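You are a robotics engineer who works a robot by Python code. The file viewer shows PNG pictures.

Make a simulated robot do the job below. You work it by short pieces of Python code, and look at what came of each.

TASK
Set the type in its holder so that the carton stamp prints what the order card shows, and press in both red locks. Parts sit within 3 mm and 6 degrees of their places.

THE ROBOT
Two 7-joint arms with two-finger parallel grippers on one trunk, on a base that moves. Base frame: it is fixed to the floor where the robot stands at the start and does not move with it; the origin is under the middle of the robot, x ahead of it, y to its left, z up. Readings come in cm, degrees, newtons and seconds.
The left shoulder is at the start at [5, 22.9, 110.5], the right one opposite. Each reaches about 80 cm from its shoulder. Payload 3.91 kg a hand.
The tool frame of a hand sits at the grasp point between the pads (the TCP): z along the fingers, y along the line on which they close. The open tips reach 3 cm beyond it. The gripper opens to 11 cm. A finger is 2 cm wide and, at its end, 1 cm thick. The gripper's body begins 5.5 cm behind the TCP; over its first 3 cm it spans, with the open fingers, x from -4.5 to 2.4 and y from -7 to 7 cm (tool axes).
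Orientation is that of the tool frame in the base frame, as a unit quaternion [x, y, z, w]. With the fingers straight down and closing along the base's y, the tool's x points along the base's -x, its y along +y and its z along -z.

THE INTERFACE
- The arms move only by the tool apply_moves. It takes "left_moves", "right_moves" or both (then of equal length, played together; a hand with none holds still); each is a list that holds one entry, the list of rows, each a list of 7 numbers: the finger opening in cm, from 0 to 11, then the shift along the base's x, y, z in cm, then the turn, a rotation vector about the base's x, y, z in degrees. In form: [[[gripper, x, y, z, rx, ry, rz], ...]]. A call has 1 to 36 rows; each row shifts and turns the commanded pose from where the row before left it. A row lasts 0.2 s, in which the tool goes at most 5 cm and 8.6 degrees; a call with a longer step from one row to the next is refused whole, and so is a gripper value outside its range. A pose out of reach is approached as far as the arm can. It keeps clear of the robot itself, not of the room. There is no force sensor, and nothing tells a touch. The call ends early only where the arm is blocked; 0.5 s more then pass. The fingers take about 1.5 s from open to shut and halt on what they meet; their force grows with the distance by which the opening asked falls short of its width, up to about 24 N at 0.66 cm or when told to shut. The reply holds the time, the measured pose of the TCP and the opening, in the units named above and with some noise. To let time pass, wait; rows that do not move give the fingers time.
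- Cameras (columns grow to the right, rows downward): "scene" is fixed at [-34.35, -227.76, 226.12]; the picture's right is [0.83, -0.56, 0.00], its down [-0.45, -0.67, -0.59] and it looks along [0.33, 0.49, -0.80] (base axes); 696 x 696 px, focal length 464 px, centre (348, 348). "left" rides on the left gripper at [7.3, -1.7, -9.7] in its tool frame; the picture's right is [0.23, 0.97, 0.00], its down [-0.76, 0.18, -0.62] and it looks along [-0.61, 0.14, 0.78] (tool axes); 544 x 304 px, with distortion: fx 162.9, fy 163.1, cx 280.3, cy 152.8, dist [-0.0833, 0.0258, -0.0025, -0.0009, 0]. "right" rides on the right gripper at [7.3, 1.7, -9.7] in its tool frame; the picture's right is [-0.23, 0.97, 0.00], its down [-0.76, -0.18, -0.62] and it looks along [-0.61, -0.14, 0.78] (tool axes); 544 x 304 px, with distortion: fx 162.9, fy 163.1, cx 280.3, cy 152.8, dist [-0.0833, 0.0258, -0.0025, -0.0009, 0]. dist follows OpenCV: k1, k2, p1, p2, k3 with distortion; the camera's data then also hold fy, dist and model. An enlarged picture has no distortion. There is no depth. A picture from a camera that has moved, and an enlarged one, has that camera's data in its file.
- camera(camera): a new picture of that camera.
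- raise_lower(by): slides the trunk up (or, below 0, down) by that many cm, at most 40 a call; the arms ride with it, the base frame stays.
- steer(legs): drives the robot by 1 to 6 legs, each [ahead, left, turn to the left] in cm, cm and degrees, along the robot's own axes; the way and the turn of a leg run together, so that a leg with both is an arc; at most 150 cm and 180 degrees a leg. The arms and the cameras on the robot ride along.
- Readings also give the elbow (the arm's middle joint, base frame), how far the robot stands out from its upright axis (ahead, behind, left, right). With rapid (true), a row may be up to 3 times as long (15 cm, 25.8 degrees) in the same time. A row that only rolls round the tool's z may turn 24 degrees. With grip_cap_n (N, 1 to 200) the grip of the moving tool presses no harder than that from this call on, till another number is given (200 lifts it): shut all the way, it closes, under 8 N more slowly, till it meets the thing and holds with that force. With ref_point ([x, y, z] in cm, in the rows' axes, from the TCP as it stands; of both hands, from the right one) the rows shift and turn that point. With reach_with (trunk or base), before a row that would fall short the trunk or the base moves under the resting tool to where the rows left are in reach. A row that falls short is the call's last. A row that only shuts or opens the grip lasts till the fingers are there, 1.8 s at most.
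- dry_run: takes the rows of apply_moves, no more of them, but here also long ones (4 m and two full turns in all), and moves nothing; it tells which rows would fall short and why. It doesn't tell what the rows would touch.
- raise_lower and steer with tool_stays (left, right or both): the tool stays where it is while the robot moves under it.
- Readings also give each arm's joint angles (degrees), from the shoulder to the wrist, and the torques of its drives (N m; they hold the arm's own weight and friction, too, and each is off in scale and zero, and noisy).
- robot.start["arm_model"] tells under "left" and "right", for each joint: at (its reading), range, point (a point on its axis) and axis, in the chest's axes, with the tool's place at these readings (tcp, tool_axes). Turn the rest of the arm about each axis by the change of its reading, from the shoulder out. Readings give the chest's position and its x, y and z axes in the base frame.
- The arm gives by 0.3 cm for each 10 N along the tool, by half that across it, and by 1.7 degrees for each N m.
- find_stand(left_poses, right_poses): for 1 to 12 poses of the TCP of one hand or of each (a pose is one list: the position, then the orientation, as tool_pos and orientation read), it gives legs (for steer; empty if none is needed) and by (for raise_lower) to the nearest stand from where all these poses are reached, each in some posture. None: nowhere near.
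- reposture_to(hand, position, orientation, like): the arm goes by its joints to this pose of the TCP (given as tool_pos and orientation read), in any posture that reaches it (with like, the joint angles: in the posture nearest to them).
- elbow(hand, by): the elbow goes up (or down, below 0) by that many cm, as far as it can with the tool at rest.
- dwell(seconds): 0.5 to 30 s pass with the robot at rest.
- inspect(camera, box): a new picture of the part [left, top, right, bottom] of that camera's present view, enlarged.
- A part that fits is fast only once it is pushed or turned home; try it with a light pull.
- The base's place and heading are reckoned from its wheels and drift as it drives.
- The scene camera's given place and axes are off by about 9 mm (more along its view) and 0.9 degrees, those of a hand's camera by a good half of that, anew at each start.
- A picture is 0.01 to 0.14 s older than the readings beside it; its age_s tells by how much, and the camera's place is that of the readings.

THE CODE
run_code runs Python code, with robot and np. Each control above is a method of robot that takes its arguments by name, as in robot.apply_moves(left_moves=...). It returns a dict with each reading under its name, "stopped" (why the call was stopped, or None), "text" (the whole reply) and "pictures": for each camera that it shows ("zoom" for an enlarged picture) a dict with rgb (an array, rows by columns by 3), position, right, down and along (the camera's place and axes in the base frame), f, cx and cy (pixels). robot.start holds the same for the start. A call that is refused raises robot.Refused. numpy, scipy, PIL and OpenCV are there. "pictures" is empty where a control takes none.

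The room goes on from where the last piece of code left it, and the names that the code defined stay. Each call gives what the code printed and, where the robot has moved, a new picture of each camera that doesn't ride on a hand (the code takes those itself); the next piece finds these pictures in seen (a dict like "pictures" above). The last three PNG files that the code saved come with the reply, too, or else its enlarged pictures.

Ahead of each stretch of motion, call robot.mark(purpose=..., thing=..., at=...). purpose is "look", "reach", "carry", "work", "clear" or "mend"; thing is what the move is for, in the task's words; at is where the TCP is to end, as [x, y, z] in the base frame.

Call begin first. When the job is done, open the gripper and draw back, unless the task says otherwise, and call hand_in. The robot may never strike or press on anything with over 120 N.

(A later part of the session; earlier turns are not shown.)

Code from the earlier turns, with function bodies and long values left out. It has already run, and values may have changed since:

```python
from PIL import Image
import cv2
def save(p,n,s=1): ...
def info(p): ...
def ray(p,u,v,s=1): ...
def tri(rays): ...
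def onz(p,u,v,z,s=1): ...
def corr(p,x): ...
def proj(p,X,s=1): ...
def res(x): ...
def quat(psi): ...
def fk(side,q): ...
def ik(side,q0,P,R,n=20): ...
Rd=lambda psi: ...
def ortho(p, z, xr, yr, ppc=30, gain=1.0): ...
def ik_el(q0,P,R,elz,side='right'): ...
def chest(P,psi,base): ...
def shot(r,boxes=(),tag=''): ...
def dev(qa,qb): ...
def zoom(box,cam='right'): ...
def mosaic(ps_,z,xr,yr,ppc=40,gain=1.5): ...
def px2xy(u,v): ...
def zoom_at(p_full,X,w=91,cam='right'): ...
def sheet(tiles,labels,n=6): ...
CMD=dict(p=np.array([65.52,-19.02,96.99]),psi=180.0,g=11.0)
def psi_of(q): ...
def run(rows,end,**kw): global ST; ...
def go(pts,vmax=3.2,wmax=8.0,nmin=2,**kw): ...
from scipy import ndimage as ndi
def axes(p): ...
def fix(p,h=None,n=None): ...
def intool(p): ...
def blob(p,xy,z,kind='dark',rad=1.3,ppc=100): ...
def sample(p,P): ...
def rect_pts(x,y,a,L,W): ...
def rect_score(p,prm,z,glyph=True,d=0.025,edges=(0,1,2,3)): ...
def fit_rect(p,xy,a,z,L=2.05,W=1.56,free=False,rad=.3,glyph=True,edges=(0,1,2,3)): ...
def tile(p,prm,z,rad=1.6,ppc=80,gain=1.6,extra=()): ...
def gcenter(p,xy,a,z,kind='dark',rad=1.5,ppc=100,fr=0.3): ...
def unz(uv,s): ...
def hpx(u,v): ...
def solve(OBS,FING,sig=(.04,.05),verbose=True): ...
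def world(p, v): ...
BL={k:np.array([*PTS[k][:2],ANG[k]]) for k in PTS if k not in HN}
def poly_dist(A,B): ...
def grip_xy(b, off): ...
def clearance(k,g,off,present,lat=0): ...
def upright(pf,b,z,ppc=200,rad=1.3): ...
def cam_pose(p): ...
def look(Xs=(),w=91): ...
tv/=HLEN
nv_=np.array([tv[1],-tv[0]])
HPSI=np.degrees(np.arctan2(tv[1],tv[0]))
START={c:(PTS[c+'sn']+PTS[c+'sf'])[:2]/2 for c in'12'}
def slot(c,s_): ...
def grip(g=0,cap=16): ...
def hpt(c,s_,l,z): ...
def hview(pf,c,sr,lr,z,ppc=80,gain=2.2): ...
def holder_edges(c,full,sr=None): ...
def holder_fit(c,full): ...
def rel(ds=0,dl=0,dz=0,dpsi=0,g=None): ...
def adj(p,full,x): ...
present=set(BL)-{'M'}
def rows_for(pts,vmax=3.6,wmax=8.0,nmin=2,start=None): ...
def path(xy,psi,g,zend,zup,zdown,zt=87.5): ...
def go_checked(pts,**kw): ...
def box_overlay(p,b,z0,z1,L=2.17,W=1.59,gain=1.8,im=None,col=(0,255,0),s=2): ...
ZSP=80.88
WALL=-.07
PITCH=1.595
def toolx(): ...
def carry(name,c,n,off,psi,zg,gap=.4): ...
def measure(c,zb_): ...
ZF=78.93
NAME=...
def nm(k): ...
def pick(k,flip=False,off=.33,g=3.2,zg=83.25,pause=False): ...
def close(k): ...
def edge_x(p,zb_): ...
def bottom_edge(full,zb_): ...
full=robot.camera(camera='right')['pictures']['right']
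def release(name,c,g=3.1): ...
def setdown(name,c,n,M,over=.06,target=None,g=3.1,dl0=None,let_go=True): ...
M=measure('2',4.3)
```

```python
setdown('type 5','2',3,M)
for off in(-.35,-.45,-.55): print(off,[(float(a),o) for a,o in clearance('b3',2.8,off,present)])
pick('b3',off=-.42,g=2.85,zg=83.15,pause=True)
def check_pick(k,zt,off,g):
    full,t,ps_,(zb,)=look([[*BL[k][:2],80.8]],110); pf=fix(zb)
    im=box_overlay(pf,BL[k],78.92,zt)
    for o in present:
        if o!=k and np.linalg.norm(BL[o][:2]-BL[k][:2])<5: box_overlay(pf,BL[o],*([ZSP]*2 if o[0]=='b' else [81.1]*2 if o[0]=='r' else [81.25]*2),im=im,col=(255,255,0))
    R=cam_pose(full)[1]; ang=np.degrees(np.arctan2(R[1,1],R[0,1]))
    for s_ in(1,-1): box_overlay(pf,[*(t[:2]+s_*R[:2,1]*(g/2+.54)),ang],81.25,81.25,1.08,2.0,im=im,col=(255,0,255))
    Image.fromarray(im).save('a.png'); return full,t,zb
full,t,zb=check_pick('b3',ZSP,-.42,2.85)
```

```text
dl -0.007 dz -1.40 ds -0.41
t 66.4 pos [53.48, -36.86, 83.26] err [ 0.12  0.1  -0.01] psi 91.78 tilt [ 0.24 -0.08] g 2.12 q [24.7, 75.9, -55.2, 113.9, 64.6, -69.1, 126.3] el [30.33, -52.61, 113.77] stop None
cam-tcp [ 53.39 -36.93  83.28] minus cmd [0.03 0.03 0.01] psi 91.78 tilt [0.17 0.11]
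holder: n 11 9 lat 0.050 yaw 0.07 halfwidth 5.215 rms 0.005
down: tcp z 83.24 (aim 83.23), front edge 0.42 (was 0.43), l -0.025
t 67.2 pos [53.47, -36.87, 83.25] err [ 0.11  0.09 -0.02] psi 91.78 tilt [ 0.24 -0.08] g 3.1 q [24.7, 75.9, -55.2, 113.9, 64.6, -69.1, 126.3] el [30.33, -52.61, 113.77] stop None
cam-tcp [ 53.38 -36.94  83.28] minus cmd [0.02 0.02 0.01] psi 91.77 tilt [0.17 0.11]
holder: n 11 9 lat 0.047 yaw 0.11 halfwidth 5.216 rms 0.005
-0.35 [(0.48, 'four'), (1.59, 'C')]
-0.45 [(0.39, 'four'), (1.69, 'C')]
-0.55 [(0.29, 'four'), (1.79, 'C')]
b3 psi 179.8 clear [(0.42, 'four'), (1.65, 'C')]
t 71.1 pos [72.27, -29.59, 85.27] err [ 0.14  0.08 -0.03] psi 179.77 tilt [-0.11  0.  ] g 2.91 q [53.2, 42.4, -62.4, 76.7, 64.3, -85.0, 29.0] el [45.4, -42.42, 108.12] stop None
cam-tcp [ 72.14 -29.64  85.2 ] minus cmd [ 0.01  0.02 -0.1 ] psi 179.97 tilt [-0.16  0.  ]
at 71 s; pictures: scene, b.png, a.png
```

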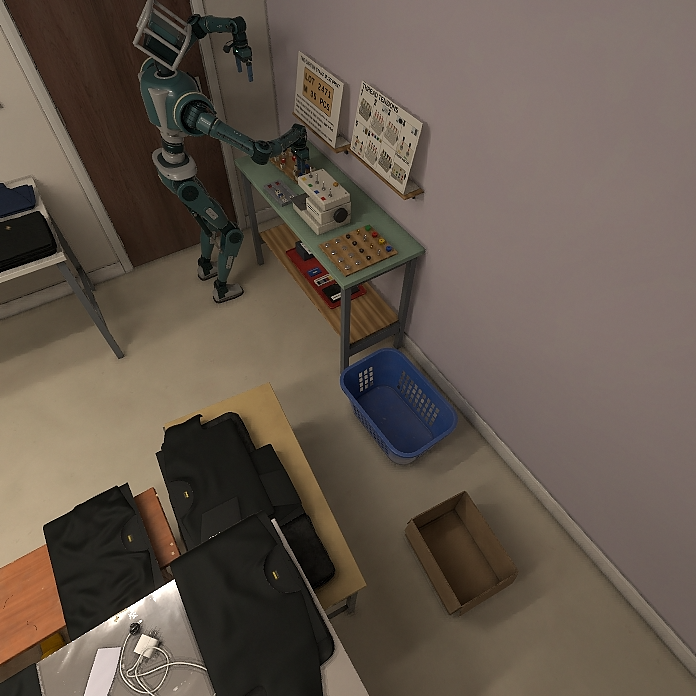

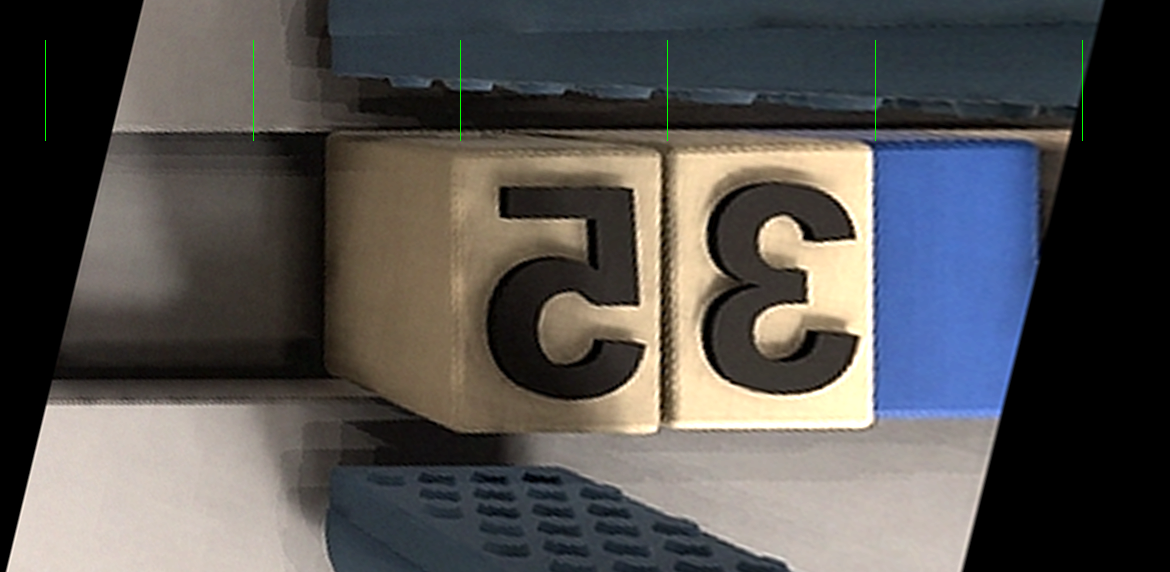

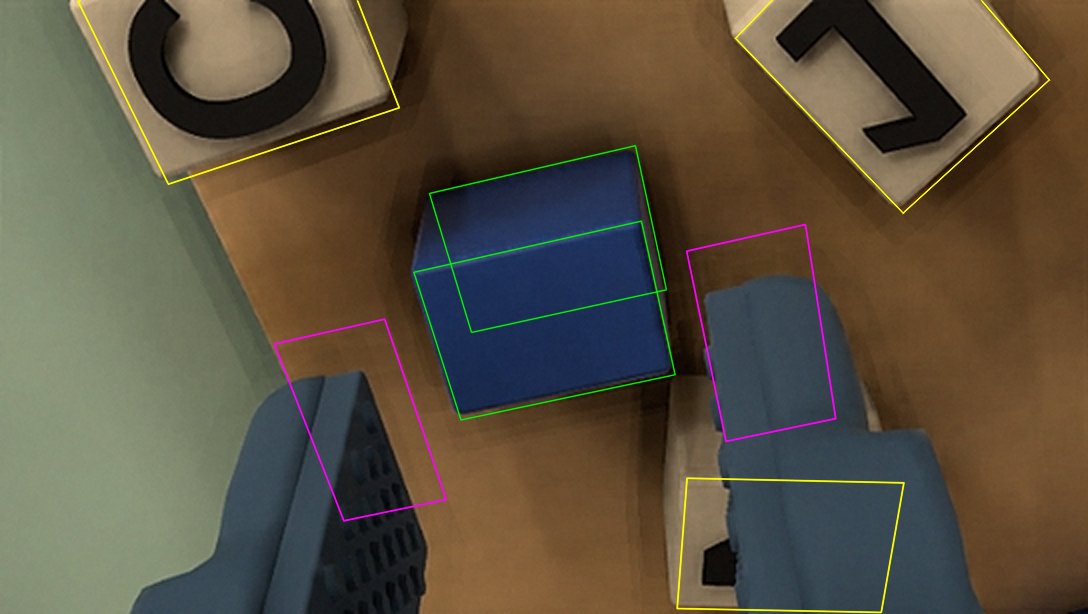

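```python
def edge_far(p,zt):
    pt=fix(intool(p)); xs=np.arange(-2.0,.6,.01); Y,X=np.meshgrid(np.r_[np.linspace(-.9,.5,25)],xs)
    v=np.median(sample(pt,np.stack([X,Y,np.full_like(X,zt)],-1)),1)
    v=ndi.gaussian_filter1d(v,1.2,axis=0); f=np.abs(v[:,0]-1.12*v[:,2])
    d=f[10:]-f[:-10]; i=np.argmax(d>min(6,.6*d.max())); i=i+np.argmax(d[i:i+12])
    seg=f[i:i+11]; return xs[i+np.argmax(seg>(seg[0]+seg[-1])/2)]
HT=[2.32]
def bottom_edge(full,zb_):
    t,R=cam_pose(full); p=zoom_at(fix(full),t+[0,0,-2.6])
    return (edge_x(p,zb_) if R[1,0]>0 else edge_far(p,zb_-HT[0])+1.57),p
go([(*CMD['p'][:2],83.15,CMD['psi'],2.85)],vmax=.9)
close('b3'); HT[0]=1.95
carry('blue spacer','2',4,.4,HPSI+180,83.15)
M=measure('2',4.2)
im=box_overlay(fix(intool(M['p'])),[M['xb']-.795,0,90],4.2-HT[0],4.2-HT[0],gain=2.2); Image.fromarray(im).save('a.png'); save(M['full'],'b.png',2)
```

```text
t 72.0 pos [72.27, -29.54, 83.09] err [ 0.14  0.13 -0.06] psi 179.77 tilt [-0.11  0.  ] g 2.91 q [51.6, 41.2, -62.9, 74.2, 63.2, -82.4, 28.2] el [45.28, -41.85, 107.14] stop None
cam-tcp [ 72.19 -29.63  83.07] minus cmd [ 0.06  0.04 -0.08] psi 179.81 tilt [-0.08  0.04]
t 72.9 pos [72.18, -29.57, 83.19] err [0.05 0.1  0.04] psi 179.77 tilt [-0.11  0.  ] g 2.13 q [51.7, 41.2, -62.8, 74.3, 63.2, -82.5, 28.2] el [45.37, -41.66, 107.36] stop None
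t 77.2 pos [53.42, -34.8, 84.54] err [ 0.13  0.08 -0.03] psi 271.94 tilt [-0.16  0.16] g 2.12 q [39.6, 76.3, -70.1, 117.0, 66.0, -69.3, -48.8] el [31.76, -52.71, 114.93] stop None
cam-tcp [ 53.36 -34.96  84.61] minus cmd [ 0.07 -0.07  0.04] psi 271.85 tilt [0.04 0.13]
holder: n 10 12 lat 0.010 yaw 0.04 halfwidth 5.220 rms 0.007
part: centre s 7.48  l 0.071  bottom z 80.35  yaw -0.15  front edge in tool 1.24 | tcp s 7.91 z 84.55
at 77 s; pictures: scene, c.png, a.png, b.png
```

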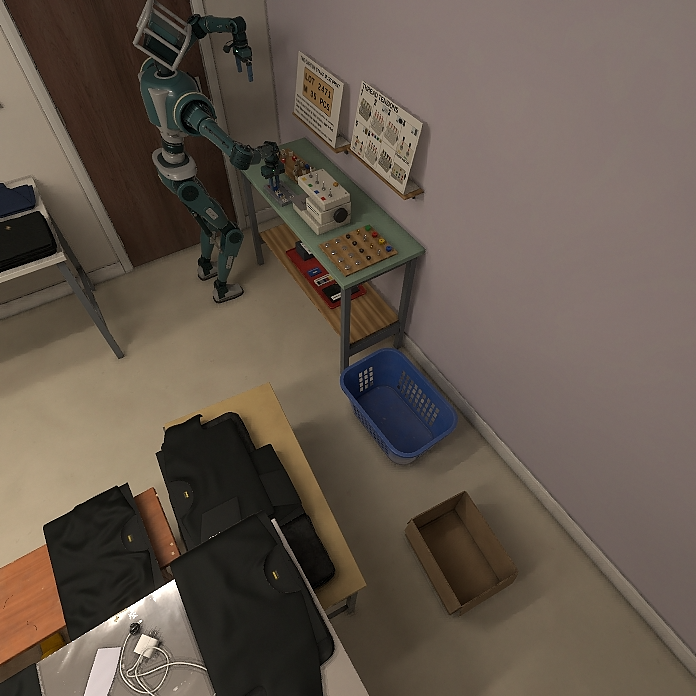

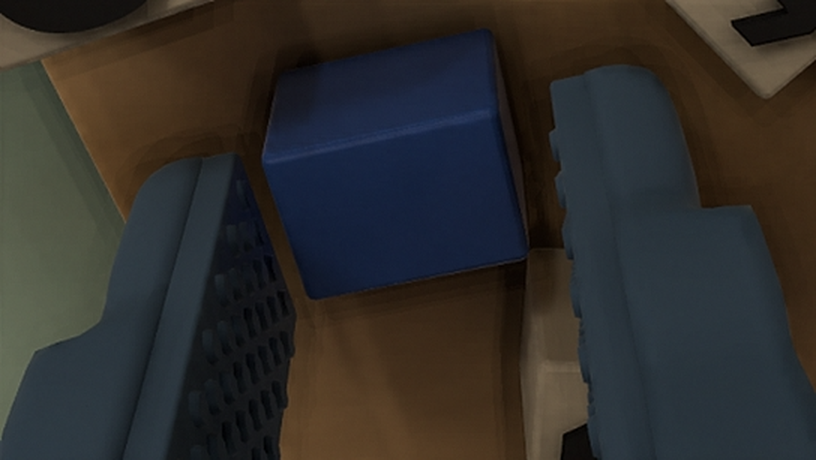

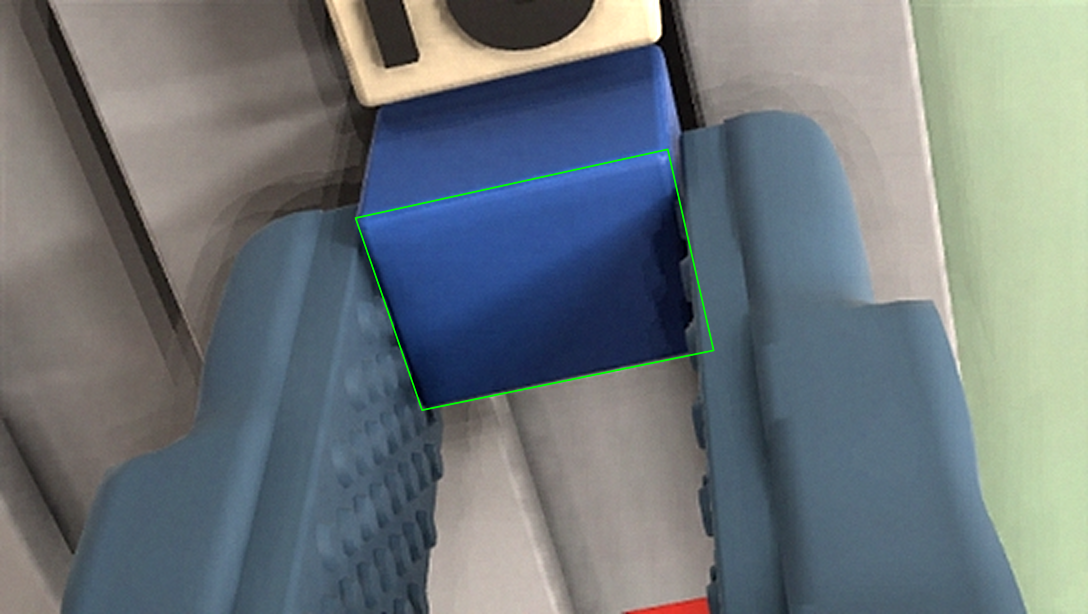

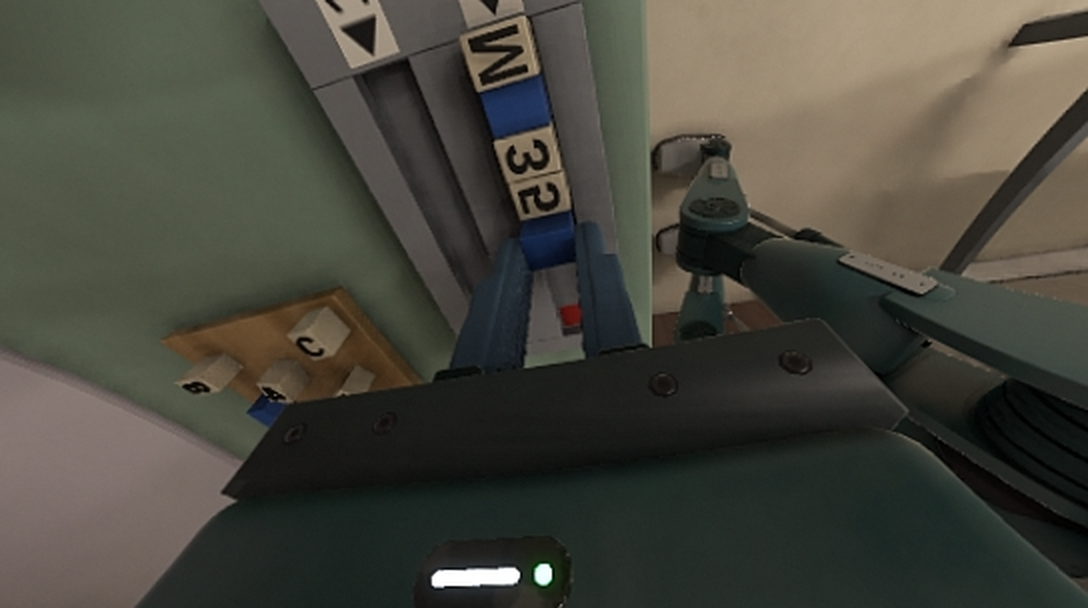

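```python
setdown('blue spacer','2',4,M,over=.08)
HT[0]=2.32
pick('P',g=3.0,off=.36)
carry('type P','2',5,.36,HPSI,83.25)
M=measure('2',4.3)
```

```text
dl -0.076 dz -1.42 ds -0.45
t 78.9 pos [53.38, -35.22, 83.24] err [0.15 0.12 0.09] psi 271.94 tilt [-0.09  0.24] g 2.12 q [38.3, 75.8, -70.8, 115.3, 65.0, -67.2, -49.5] el [31.97, -52.14, 114.67] stop None
cam-tcp [ 53.32 -35.18  83.18] minus cmd [0.09 0.15 0.03] psi 271.90 tilt [0.13 0.22]
holder: n 9 11 lat 0.057 yaw 0.07 halfwidth 5.190 rms 0.008
down: tcp z 83.21 (aim 83.13), front edge 1.24 (was 1.24), l -0.049
t 79.4 pos [53.26, -35.26, 83.19] err [0.03 0.08 0.04] psi 271.94 tilt [-0.09  0.24] g 3.11 q [38.3, 75.9, -70.8, 115.2, 65.0, -67.1, -49.5] el [32.07, -52.26, 114.48] stop None
cam-tcp [ 53.28 -35.23  83.16] minus cmd [0.05 0.1  0.01] psi 271.88 tilt [0.13 0.2 ]
holder: n 9 11 lat 0.054 yaw 0.05 halfwidth 5.190 rms 0.006
P psi 213.0 clear [(3.39, 'L'), (0.72, 'L')]
t 82.9 pos [70.38, -3.92, 83.38] err [0.02 0.19 0.13] psi 212.99 tilt [-0.11 -0.03] g 3.11 q [55.5, 11.3, -71.0, 69.7, 54.7, -87.8, 20.5] el [51.1, -26.73, 104.59] stop None
cam-tcp [70.37 -4.15 83.13] minus cmd [ 0.01 -0.04 -0.12] psi 212.83 tilt [-0.02 -0.2 ]
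t 83.9 pos [70.38, -3.91, 83.4] err [0.02 0.2  0.15] psi 212.99 tilt [ 0.03 -0.11] g 2.09 q [55.5, 11.3, -71.0, 69.7, 54.6, -87.8, 20.5] el [51.25, -27.2, 104.55] stop None
t 88.9 pos [53.24, -33.25, 84.75] err [-0.    0.08  0.08] psi 92.19 tilt [ 0.24 -0.08] g 2.09 q [10.2, 67.1, -35.0, 118.6, 58.4, -81.6, 128.0] el [29.5, -51.1, 108.97] stop None
cam-tcp [ 53.27 -33.31  84.68] minus cmd [0.03 0.02 0.01] psi 92.19 tilt [ 0.14 -0.04]
holder: n 12 11 lat 0.138 yaw 0.01 halfwidth 5.216 rms 0.010
part: centre s 9.02  l -0.091  bottom z 80.34  yaw 0.22  front edge in tool 0.33 | tcp s 9.50 z 84.64
at 89 s; pictures: scene, b.png, c.png, a.png
```

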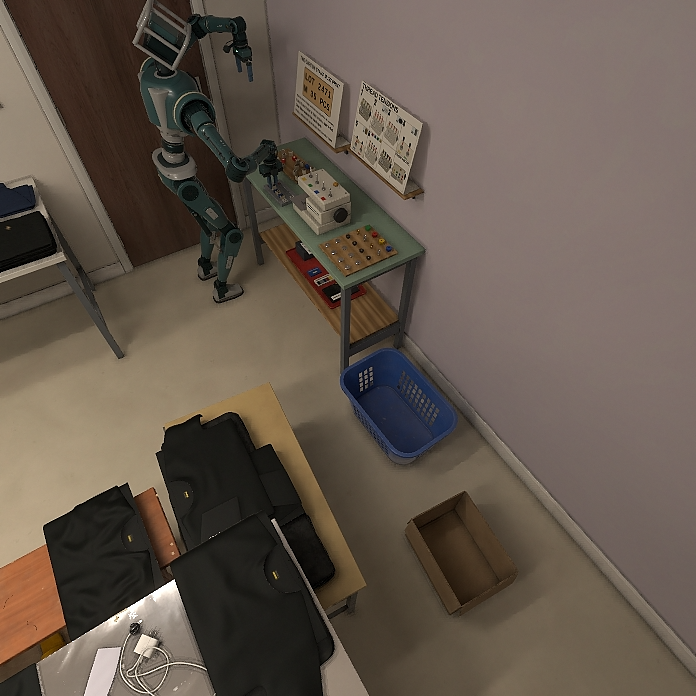

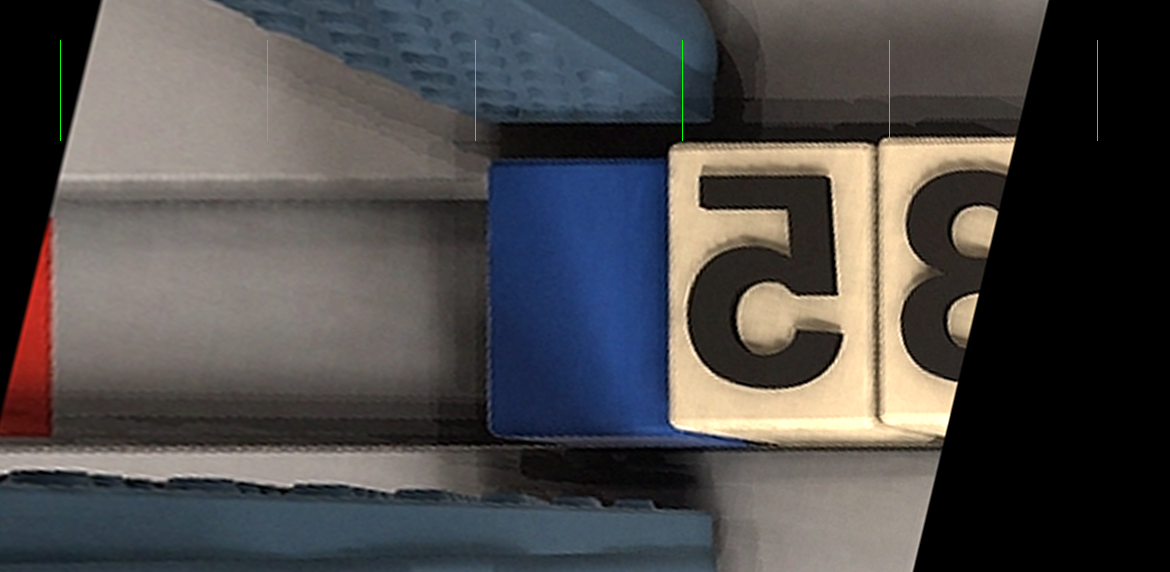

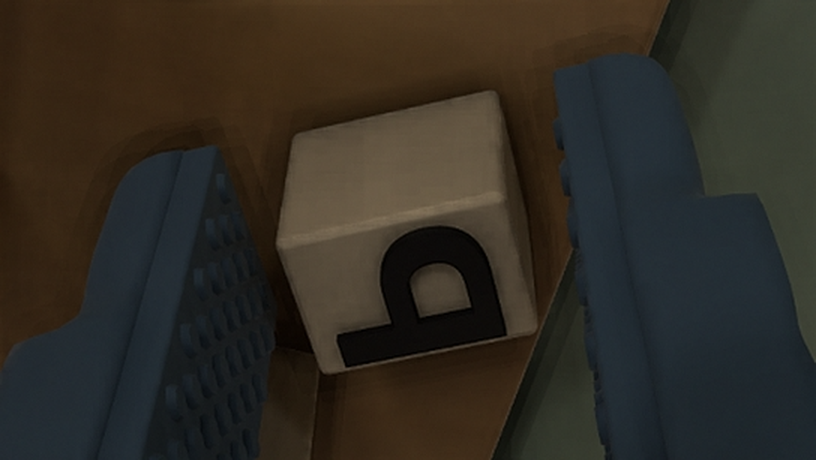

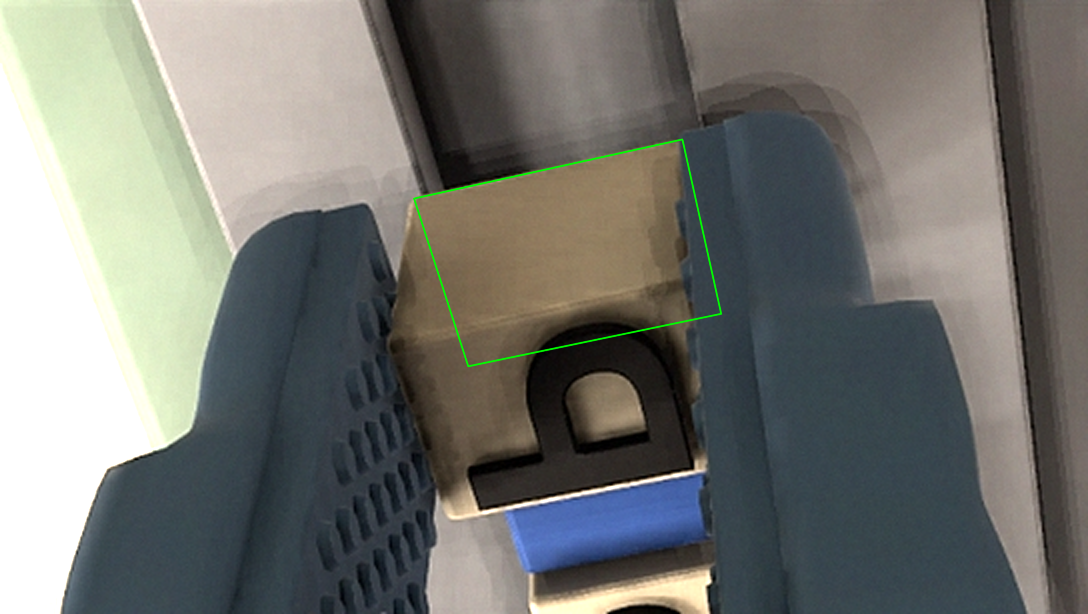

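```python
PITCH=1.6
setdown('type P','2',5,M,over=.1)
pick('C')
carry('type C','2',6,.36,HPSI,83.25)
M=measure('2',4.3)
```

```text
dl 0.096 dz -1.41 ds -0.39
t 90.6 pos [53.3, -33.61, 83.35] err [-0.05  0.11  0.09] psi 92.27 tilt [0. 0.] g 2.09 q [9.7, 65.9, -35.7, 116.2, 57.3, -80.2, 126.6] el [29.41, -50.63, 108.77] stop None
cam-tcp [ 53.29 -33.66  83.18] minus cmd [-0.06  0.06 -0.08] psi 92.25 tilt [-0.05  0.13]
holder: n 11 9 lat 0.007 yaw 0.13 halfwidth 5.181 rms 0.006
down: tcp z 83.23 (aim 83.23), front edge 0.32 (was 0.33), l 0.030
t 91.1 pos [53.53, -33.61, 83.3] err [0.18 0.11 0.04] psi 92.27 tilt [0. 0.] g 3.11 q [9.8, 65.9, -35.7, 116.0, 57.4, -80.2, 126.5] el [29.58, -50.67, 108.26] stop None
cam-tcp [ 53.47 -33.74  83.2 ] minus cmd [ 0.12 -0.02 -0.06] psi 92.17 tilt [0.07 0.14]
holder: n 11 9 lat 0.079 yaw 0.06 halfwidth 5.191 rms 0.008
C psi 184.4 clear [(1.35, 'one'), (5.57, 'one')]
t 95.6 pos [68.35, -31.34, 83.27] err [0.06 0.18 0.02] psi 184.13 tilt [-0.11 -0.  ] g 3.11 q [40.4, 45.6, -50.5, 84.4, 57.9, -86.7, 23.8] el [41.05, -43.77, 105.25] stop None
cam-tcp [ 68.4  -31.52  83.15] minus cmd [ 0.12  0.   -0.1 ] psi 184.23 tilt [-0.12 -0.11]
t 96.6 pos [68.3, -31.39, 83.27] err [0.01 0.13 0.02] psi 184.13 tilt [-0.01  0.23] g 2.15 q [40.1, 46.0, -50.3, 84.7, 58.2, -86.3, 23.7] el [40.87, -43.98, 105.39] stop None
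t 100.9 pos [53.17, -31.6, 84.69] err [-0.02  0.11  0.02] psi 92.11 tilt [0.08 0.08] g 2.15 q [11.1, 64.2, -35.1, 119.9, 56.9, -84.7, 129.9] el [29.85, -50.69, 107.39] stop None
cam-tcp [ 53.11 -31.56  84.56] minus cmd [-0.08  0.14 -0.11] psi 92.06 tilt [0.08 0.21]
holder: n 12 12 lat 0.005 yaw 0.11 halfwidth 5.180 rms 0.007
part: centre s 10.77  l -0.075  bottom z 80.32  yaw -0.01  front edge in tool 0.38 | tcp s 11.17 z 84.62
at 101 s; pictures: scene, b.png, c.png, a.png
```

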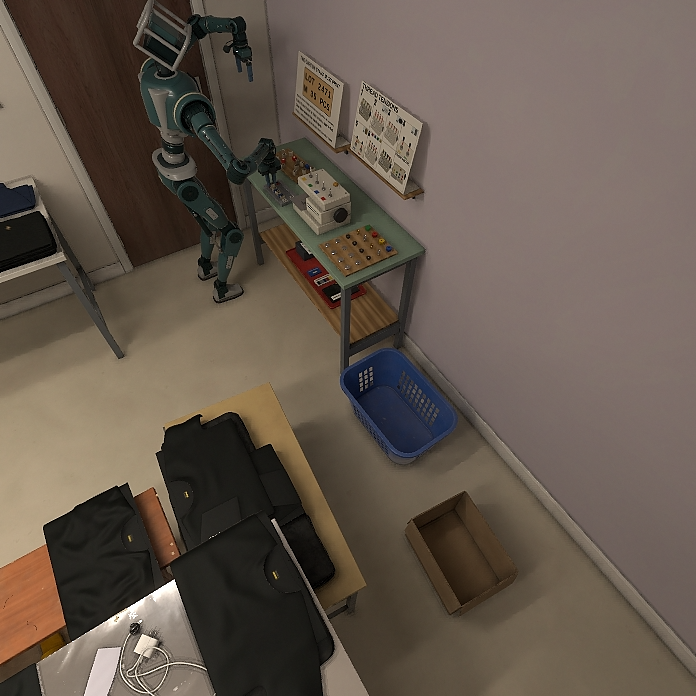

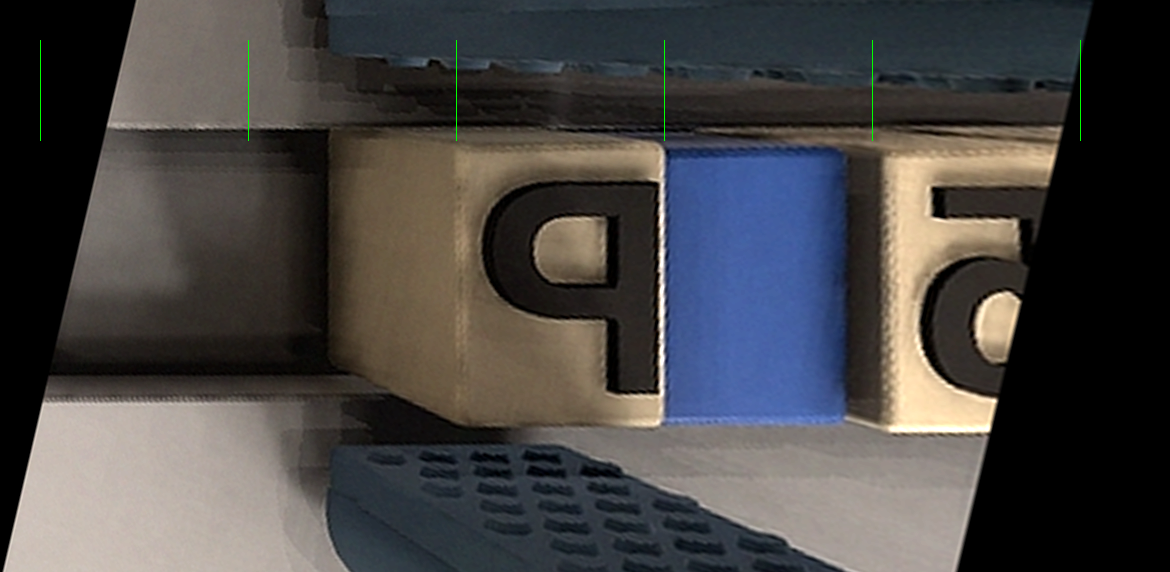

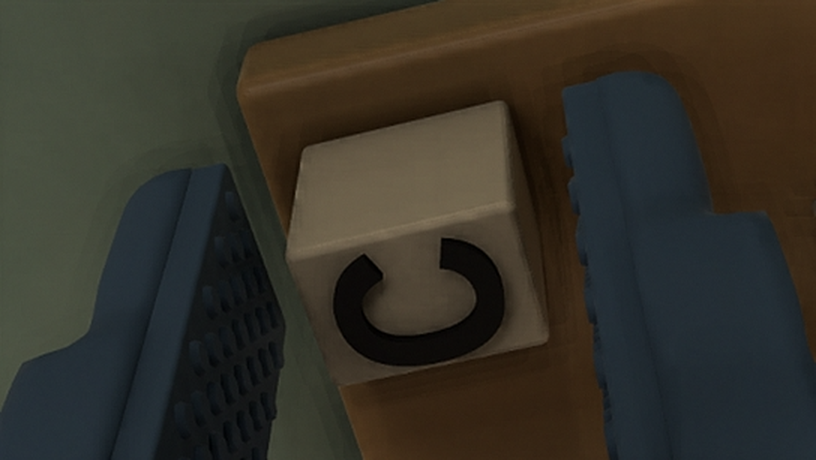

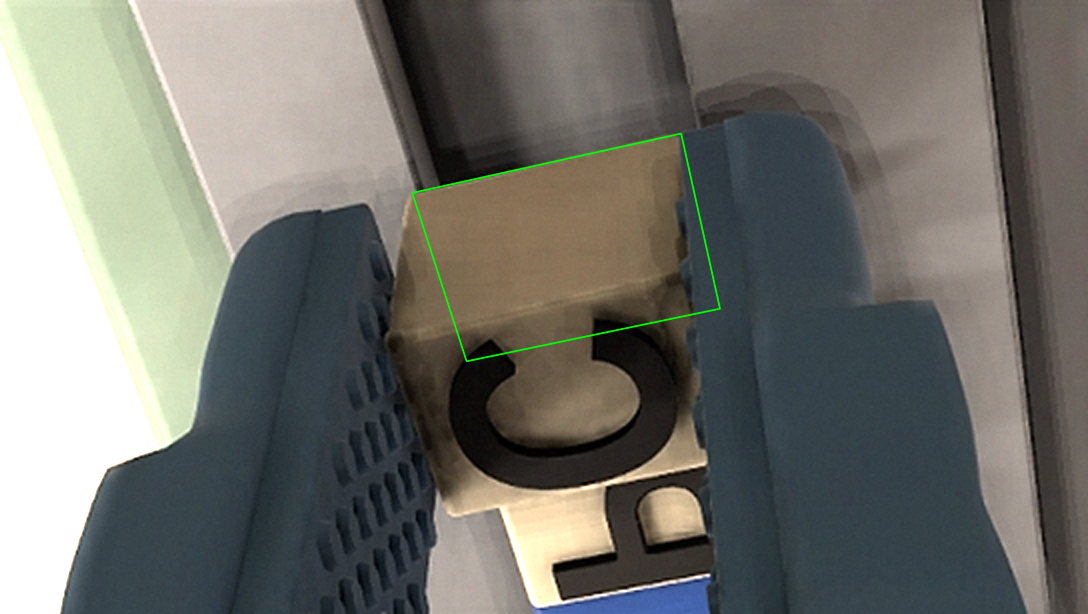

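```python
setdown('type C','2',6,M,over=.08)
pick('S',flip=True,off=.38)
carry('type S','2',7,.38,HPSI+180,83.25)
M=measure('2',4.3)
def show_top(M,zb_): Image.fromarray(box_overlay(fix(intool(M['p'])),[M['xb']-.795,0,90],zb_-HT[0],zb_-HT[0],gain=2.0)).save('a.png')
show_top(M,4.3)
```

```text
dl 0.080 dz -1.39 ds -0.52
t 102.7 pos [53.35, -32.2, 83.29] err [0.07 0.02 0.01] psi 92.11 tilt [0.08 0.08] g 2.15 q [10.1, 63.8, -35.5, 117.7, 55.9, -82.6, 128.5] el [29.79, -50.35, 107.26] stop None
cam-tcp [ 53.23 -32.15  83.23] minus cmd [-0.05  0.07 -0.05] psi 92.14 tilt [-0.02  0.2 ]
holder: n 12 12 lat 0.018 yaw 0.24 halfwidth 5.203 rms 0.007
down: tcp z 83.23 (aim 83.23), front edge 0.36 (was 0.38), l 0.012
t 103.3 pos [53.36, -32.22, 83.29] err [0.08 0.   0.01] psi 92.11 tilt [0.08 0.08] g 3.13 q [10.1, 63.8, -35.5, 117.7, 55.9, -82.6, 128.5] el [29.79, -50.35, 107.26] stop None
cam-tcp [ 53.24 -32.18  83.23] minus cmd [-0.05  0.04 -0.05] psi 92.12 tilt [-0.02  0.21]
holder: n 12 12 lat 0.016 yaw 0.28 halfwidth 5.204 rms 0.006
S psi 201.3 clear [(1.36, 'four'), (2.16, 'T')]
t 108.1 pos [73.64, -22.42, 83.34] err [0.17 0.03 0.09] psi 201.20 tilt [0.09 0.13] g 3.13 q [51.1, 30.7, -59.4, 71.6, 56.7, -86.7, 11.6] el [47.54, -37.04, 105.17] stop None
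cam-tcp [ 73.66 -22.47  83.25] minus cmd [ 0.18 -0.01 -0.  ] psi 201.22 tilt [-0.01 -0.03]
t 109.1 pos [73.63, -22.42, 83.32] err [0.16 0.03 0.07] psi 201.20 tilt [0.09 0.13] g 2.12 q [51.1, 30.7, -59.4, 71.6, 56.6, -86.7, 11.6] el [47.54, -37.04, 105.17] stop None
t 112.9 pos [53.11, -29.89, 84.83] err [-0.02  0.2   0.16] psi 271.94 tilt [-0.33  0.16] g 2.12 q [34.8, 69.1, -63.9, 120.5, 61.0, -76.8, -41.8] el [33.49, -51.35, 111.84] stop None
cam-tcp [ 53.27 -30.02  84.69] minus cmd [0.14 0.07 0.02] psi 272.19 tilt [-0.24  0.03]
holder: n 10 12 lat 0.137 yaw 0.06 halfwidth 5.208 rms 0.006
part: centre s 12.41  l -0.006  bottom z 80.37  yaw 0.16  front edge in tool 1.19 | tcp s 12.80 z 84.67
at 113 s; pictures: scene, b.png, c.png, a.png
```

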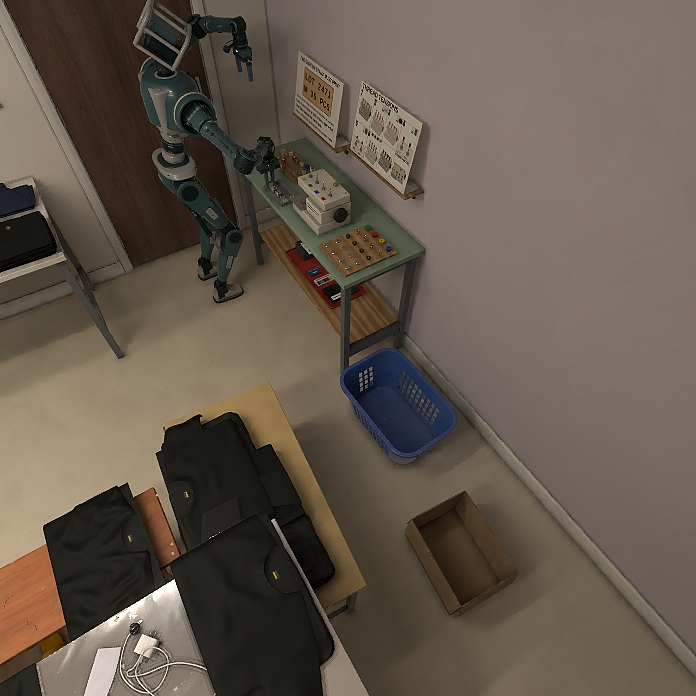

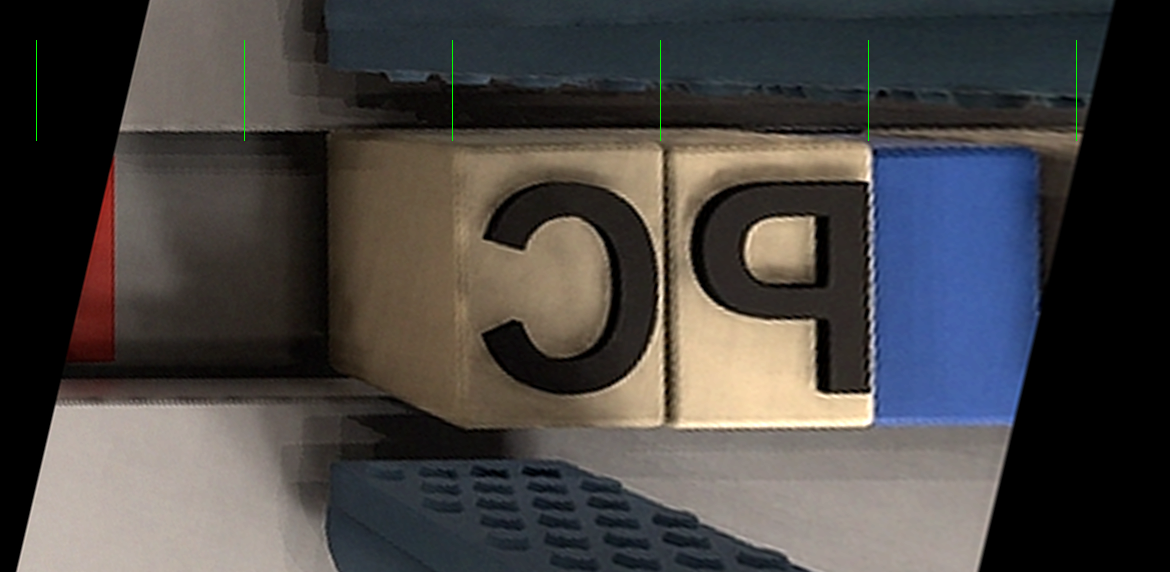

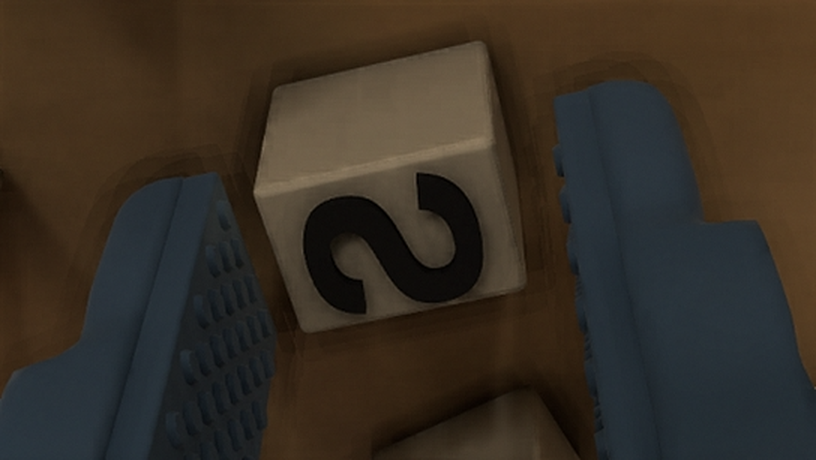

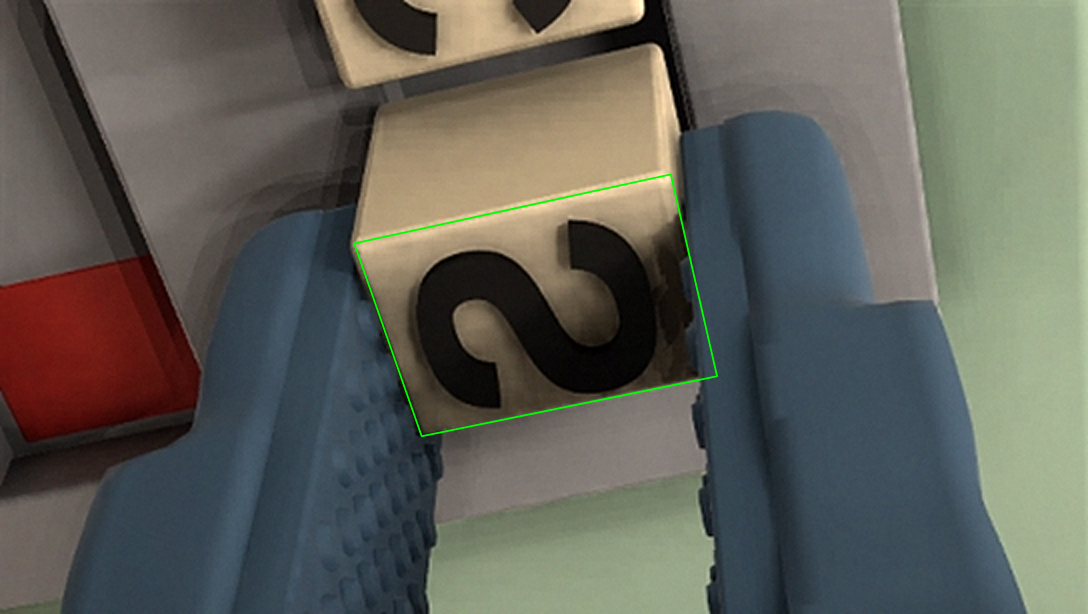

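```python
setdown('type S','2',7,M,over=.1)
pick('L',g=2.9,off=.33)
carry('type L','1',0,.33,HPSI,83.25)
M=measure('1',4.3)
```

```text
dl 0.001 dz -1.44 ds -0.58
t 114.5 pos [53.17, -30.41, 83.21] err [ 0.02  0.26 -0.02] psi 271.94 tilt [-0.33  0.16] g 2.12 q [33.4, 68.8, -64.6, 118.3, 60.1, -74.5, -43.0] el [33.4, -50.78, 111.27] stop None
cam-tcp [ 53.01 -30.43  83.19] minus cmd [-0.14  0.23 -0.04] psi 272.08 tilt [-0.39  0.24]
holder: n 9 11 lat -0.131 yaw 0.13 halfwidth 5.190 rms 0.004
down: tcp z 83.22 (aim 83.23), front edge 0.65 (was 1.19), l -0.012
Traceback (most recent call last):
  File "code55", line 2, in <module>
    setdown('type S','2',7,M,over=.1)
    ~~~~~~~^^^^^^^^^^^^^^^^^^^^^^^^^^
  File "code49", line 33, in setdown
    assert ok,'not seated?'
           ^^
AssertionError: not seated?
at 115 s; pictures: scene, a.png
```

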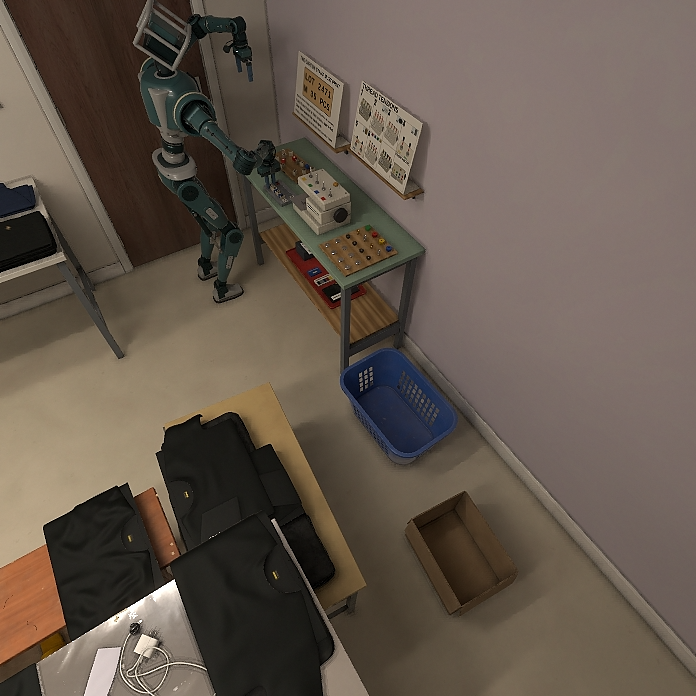

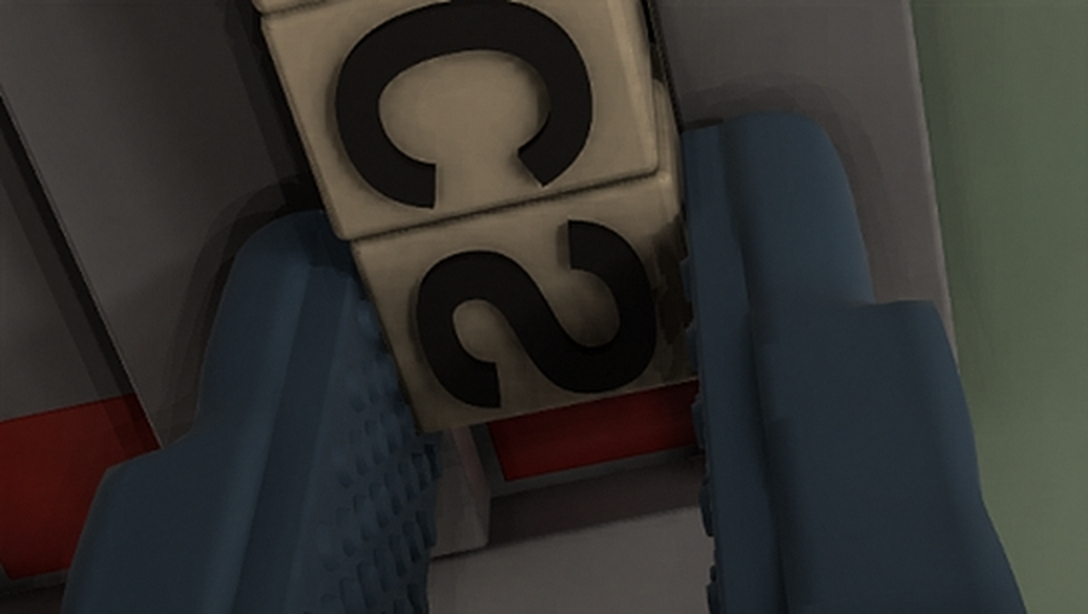

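```python
def shift_in_hand(p0,p1):
    ims=[]
    for p in(p0,p1):
        xs=np.arange(1.3,-1.2,-.02); Y,X=np.meshgrid(np.arange(-.85,.7,.02),xs)
        ims.append(sample(fix(intool(p)),np.stack([X,Y,np.full_like(X,1.9)],-1)))
    return ims
def setdown(name,c,n,M,over=.08,target=None,g=3.1,let_go=True):
    sg=1 if np.sin(np.radians(CMD['psi']))>0 else -1
    dl=-M['l']-.022*sg; dz=ZF-M['zbot']; ds=(WALL+n*PITCH+.8-over if target is None else target)-M['sb']
    dp=-M['yaw'] if abs(M['yaw'])>.3 else 0
    print('dl %.3f dz %.2f ds %.2f'%(dl,dz,ds))
    v=lambda a,b,z,r_=0:[CMD['g'],*map(float,a*tv+b*nv_),float(z),0.,0.,float(r_)]
    k=max(2,int(np.ceil(abs(ds)/.3)))
    rows=[v(0,dl,-.1,dp),v(0,0,-.2),v(0,0,(dz+.3)*.35),v(0,0,(dz+.3)*.4),v(ds*.5/k,0,(dz+.3)*.25)]+[v(ds/k,0,0)]*(k-1)+[v(ds*.5/k,0,0)]
    if abs(ds)<.02: rows=rows[:5]; ds=ds*.5/k
    r=run(rows,rel(ds,dl,dz,dp))
    full,t,ps_,_=look(); x=holder_fit(c,full); q,dd=adj(full,full,x); tt=t+dd
    xb,p=bottom_edge(full,M['t'][2]-M['zbot']); print('down: tcp z %.2f (aim %.2f), front edge %.2f (was %.2f), l %.3f'%(tt[2],M['t'][2]+dz,xb,M['xb'],(tt[:2]-START[c])@nv_))
    ok=abs(tt[2]-(M['t'][2]+dz))<.17 and abs(xb-M['xb'])<.25
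    if not ok or not let_go: save(p,'a.png',2)
    assert ok,'not seated?'
    if let_go: release(name,c,g)
release('type S','2')
fullS=robot.camera(camera='right')['pictures']['right']; xS=holder_fit('2',fullS); zS=zoom_at(fix(fullS),hpt('2',13.5,1,79.5),130)
pick('L',g=2.9,off=.33)
carry('type L','1',0,.33,HPSI,83.25)
M=measure('1',4.3)
```

```text
t 115.1 pos [53.2, -30.63, 83.12] err [ 0.05  0.04 -0.11] psi 271.94 tilt [ 0.16 -0.16] g 3.12 q [33.3, 69.1, -64.6, 118.5, 59.5, -74.3, -42.7] el [33.26, -51.23, 111.4] stop None
cam-tcp [ 53.13 -30.64  83.21] minus cmd [-0.02  0.02 -0.02] psi 271.97 tilt [ 0.15 -0.16]
holder: n 9 11 lat 0.000 yaw -0.01 halfwidth 5.213 rms 0.006
holder: n 9 11 lat 0.002 yaw -0.03 halfwidth 5.214 rms 0.005
L psi 94.3 clear [(2.22, 'seven'), (2.45, 'K')]
t 122.2 pos [74.4, -4.42, 83.26] err [0.08 0.14 0.01] psi 94.62 tilt [ 0.1 -0.4] g 2.9 q [49.9, 1.2, -49.3, 56.2, 35.7, -92.8, 123.6] el [49.99, -22.1, 102.61] stop None
cam-tcp [74.26 -4.56 83.18] minus cmd [-0.06  0.   -0.07] psi 94.63 tilt [ 0.06 -0.39]
t 123.2 pos [74.35, -4.4, 83.24] err [ 0.03  0.16 -0.01] psi 94.13 tilt [ 0.01 -0.32] g 2.13 q [49.7, 1.2, -49.2, 56.3, 35.6, -92.8, 124.2] el [49.98, -21.86, 102.3] stop None
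t 127.0 pos [58.22, -40.9, 84.72] err [0.13 0.24 0.05] psi 92.27 tilt [-0.08 -0.24] g 2.13 q [7.5, 60.1, -18.5, 102.1, 58.8, -87.9, 107.4] el [29.38, -49.59, 105.97] stop None
cam-tcp [ 58.18 -41.02  84.66] minus cmd [ 0.09  0.12 -0.01] psi 92.33 tilt [-0.14 -0.11]
holder: n 12 9 lat 0.084 yaw 0.16 halfwidth 5.210 rms 0.009
part: centre s 1.10  l -0.001  bottom z 80.33  yaw 0.21  front edge in tool 0.33 | tcp s 1.58 z 84.63
at 127 s; pictures: scene, b.png, c.png, a.png
```

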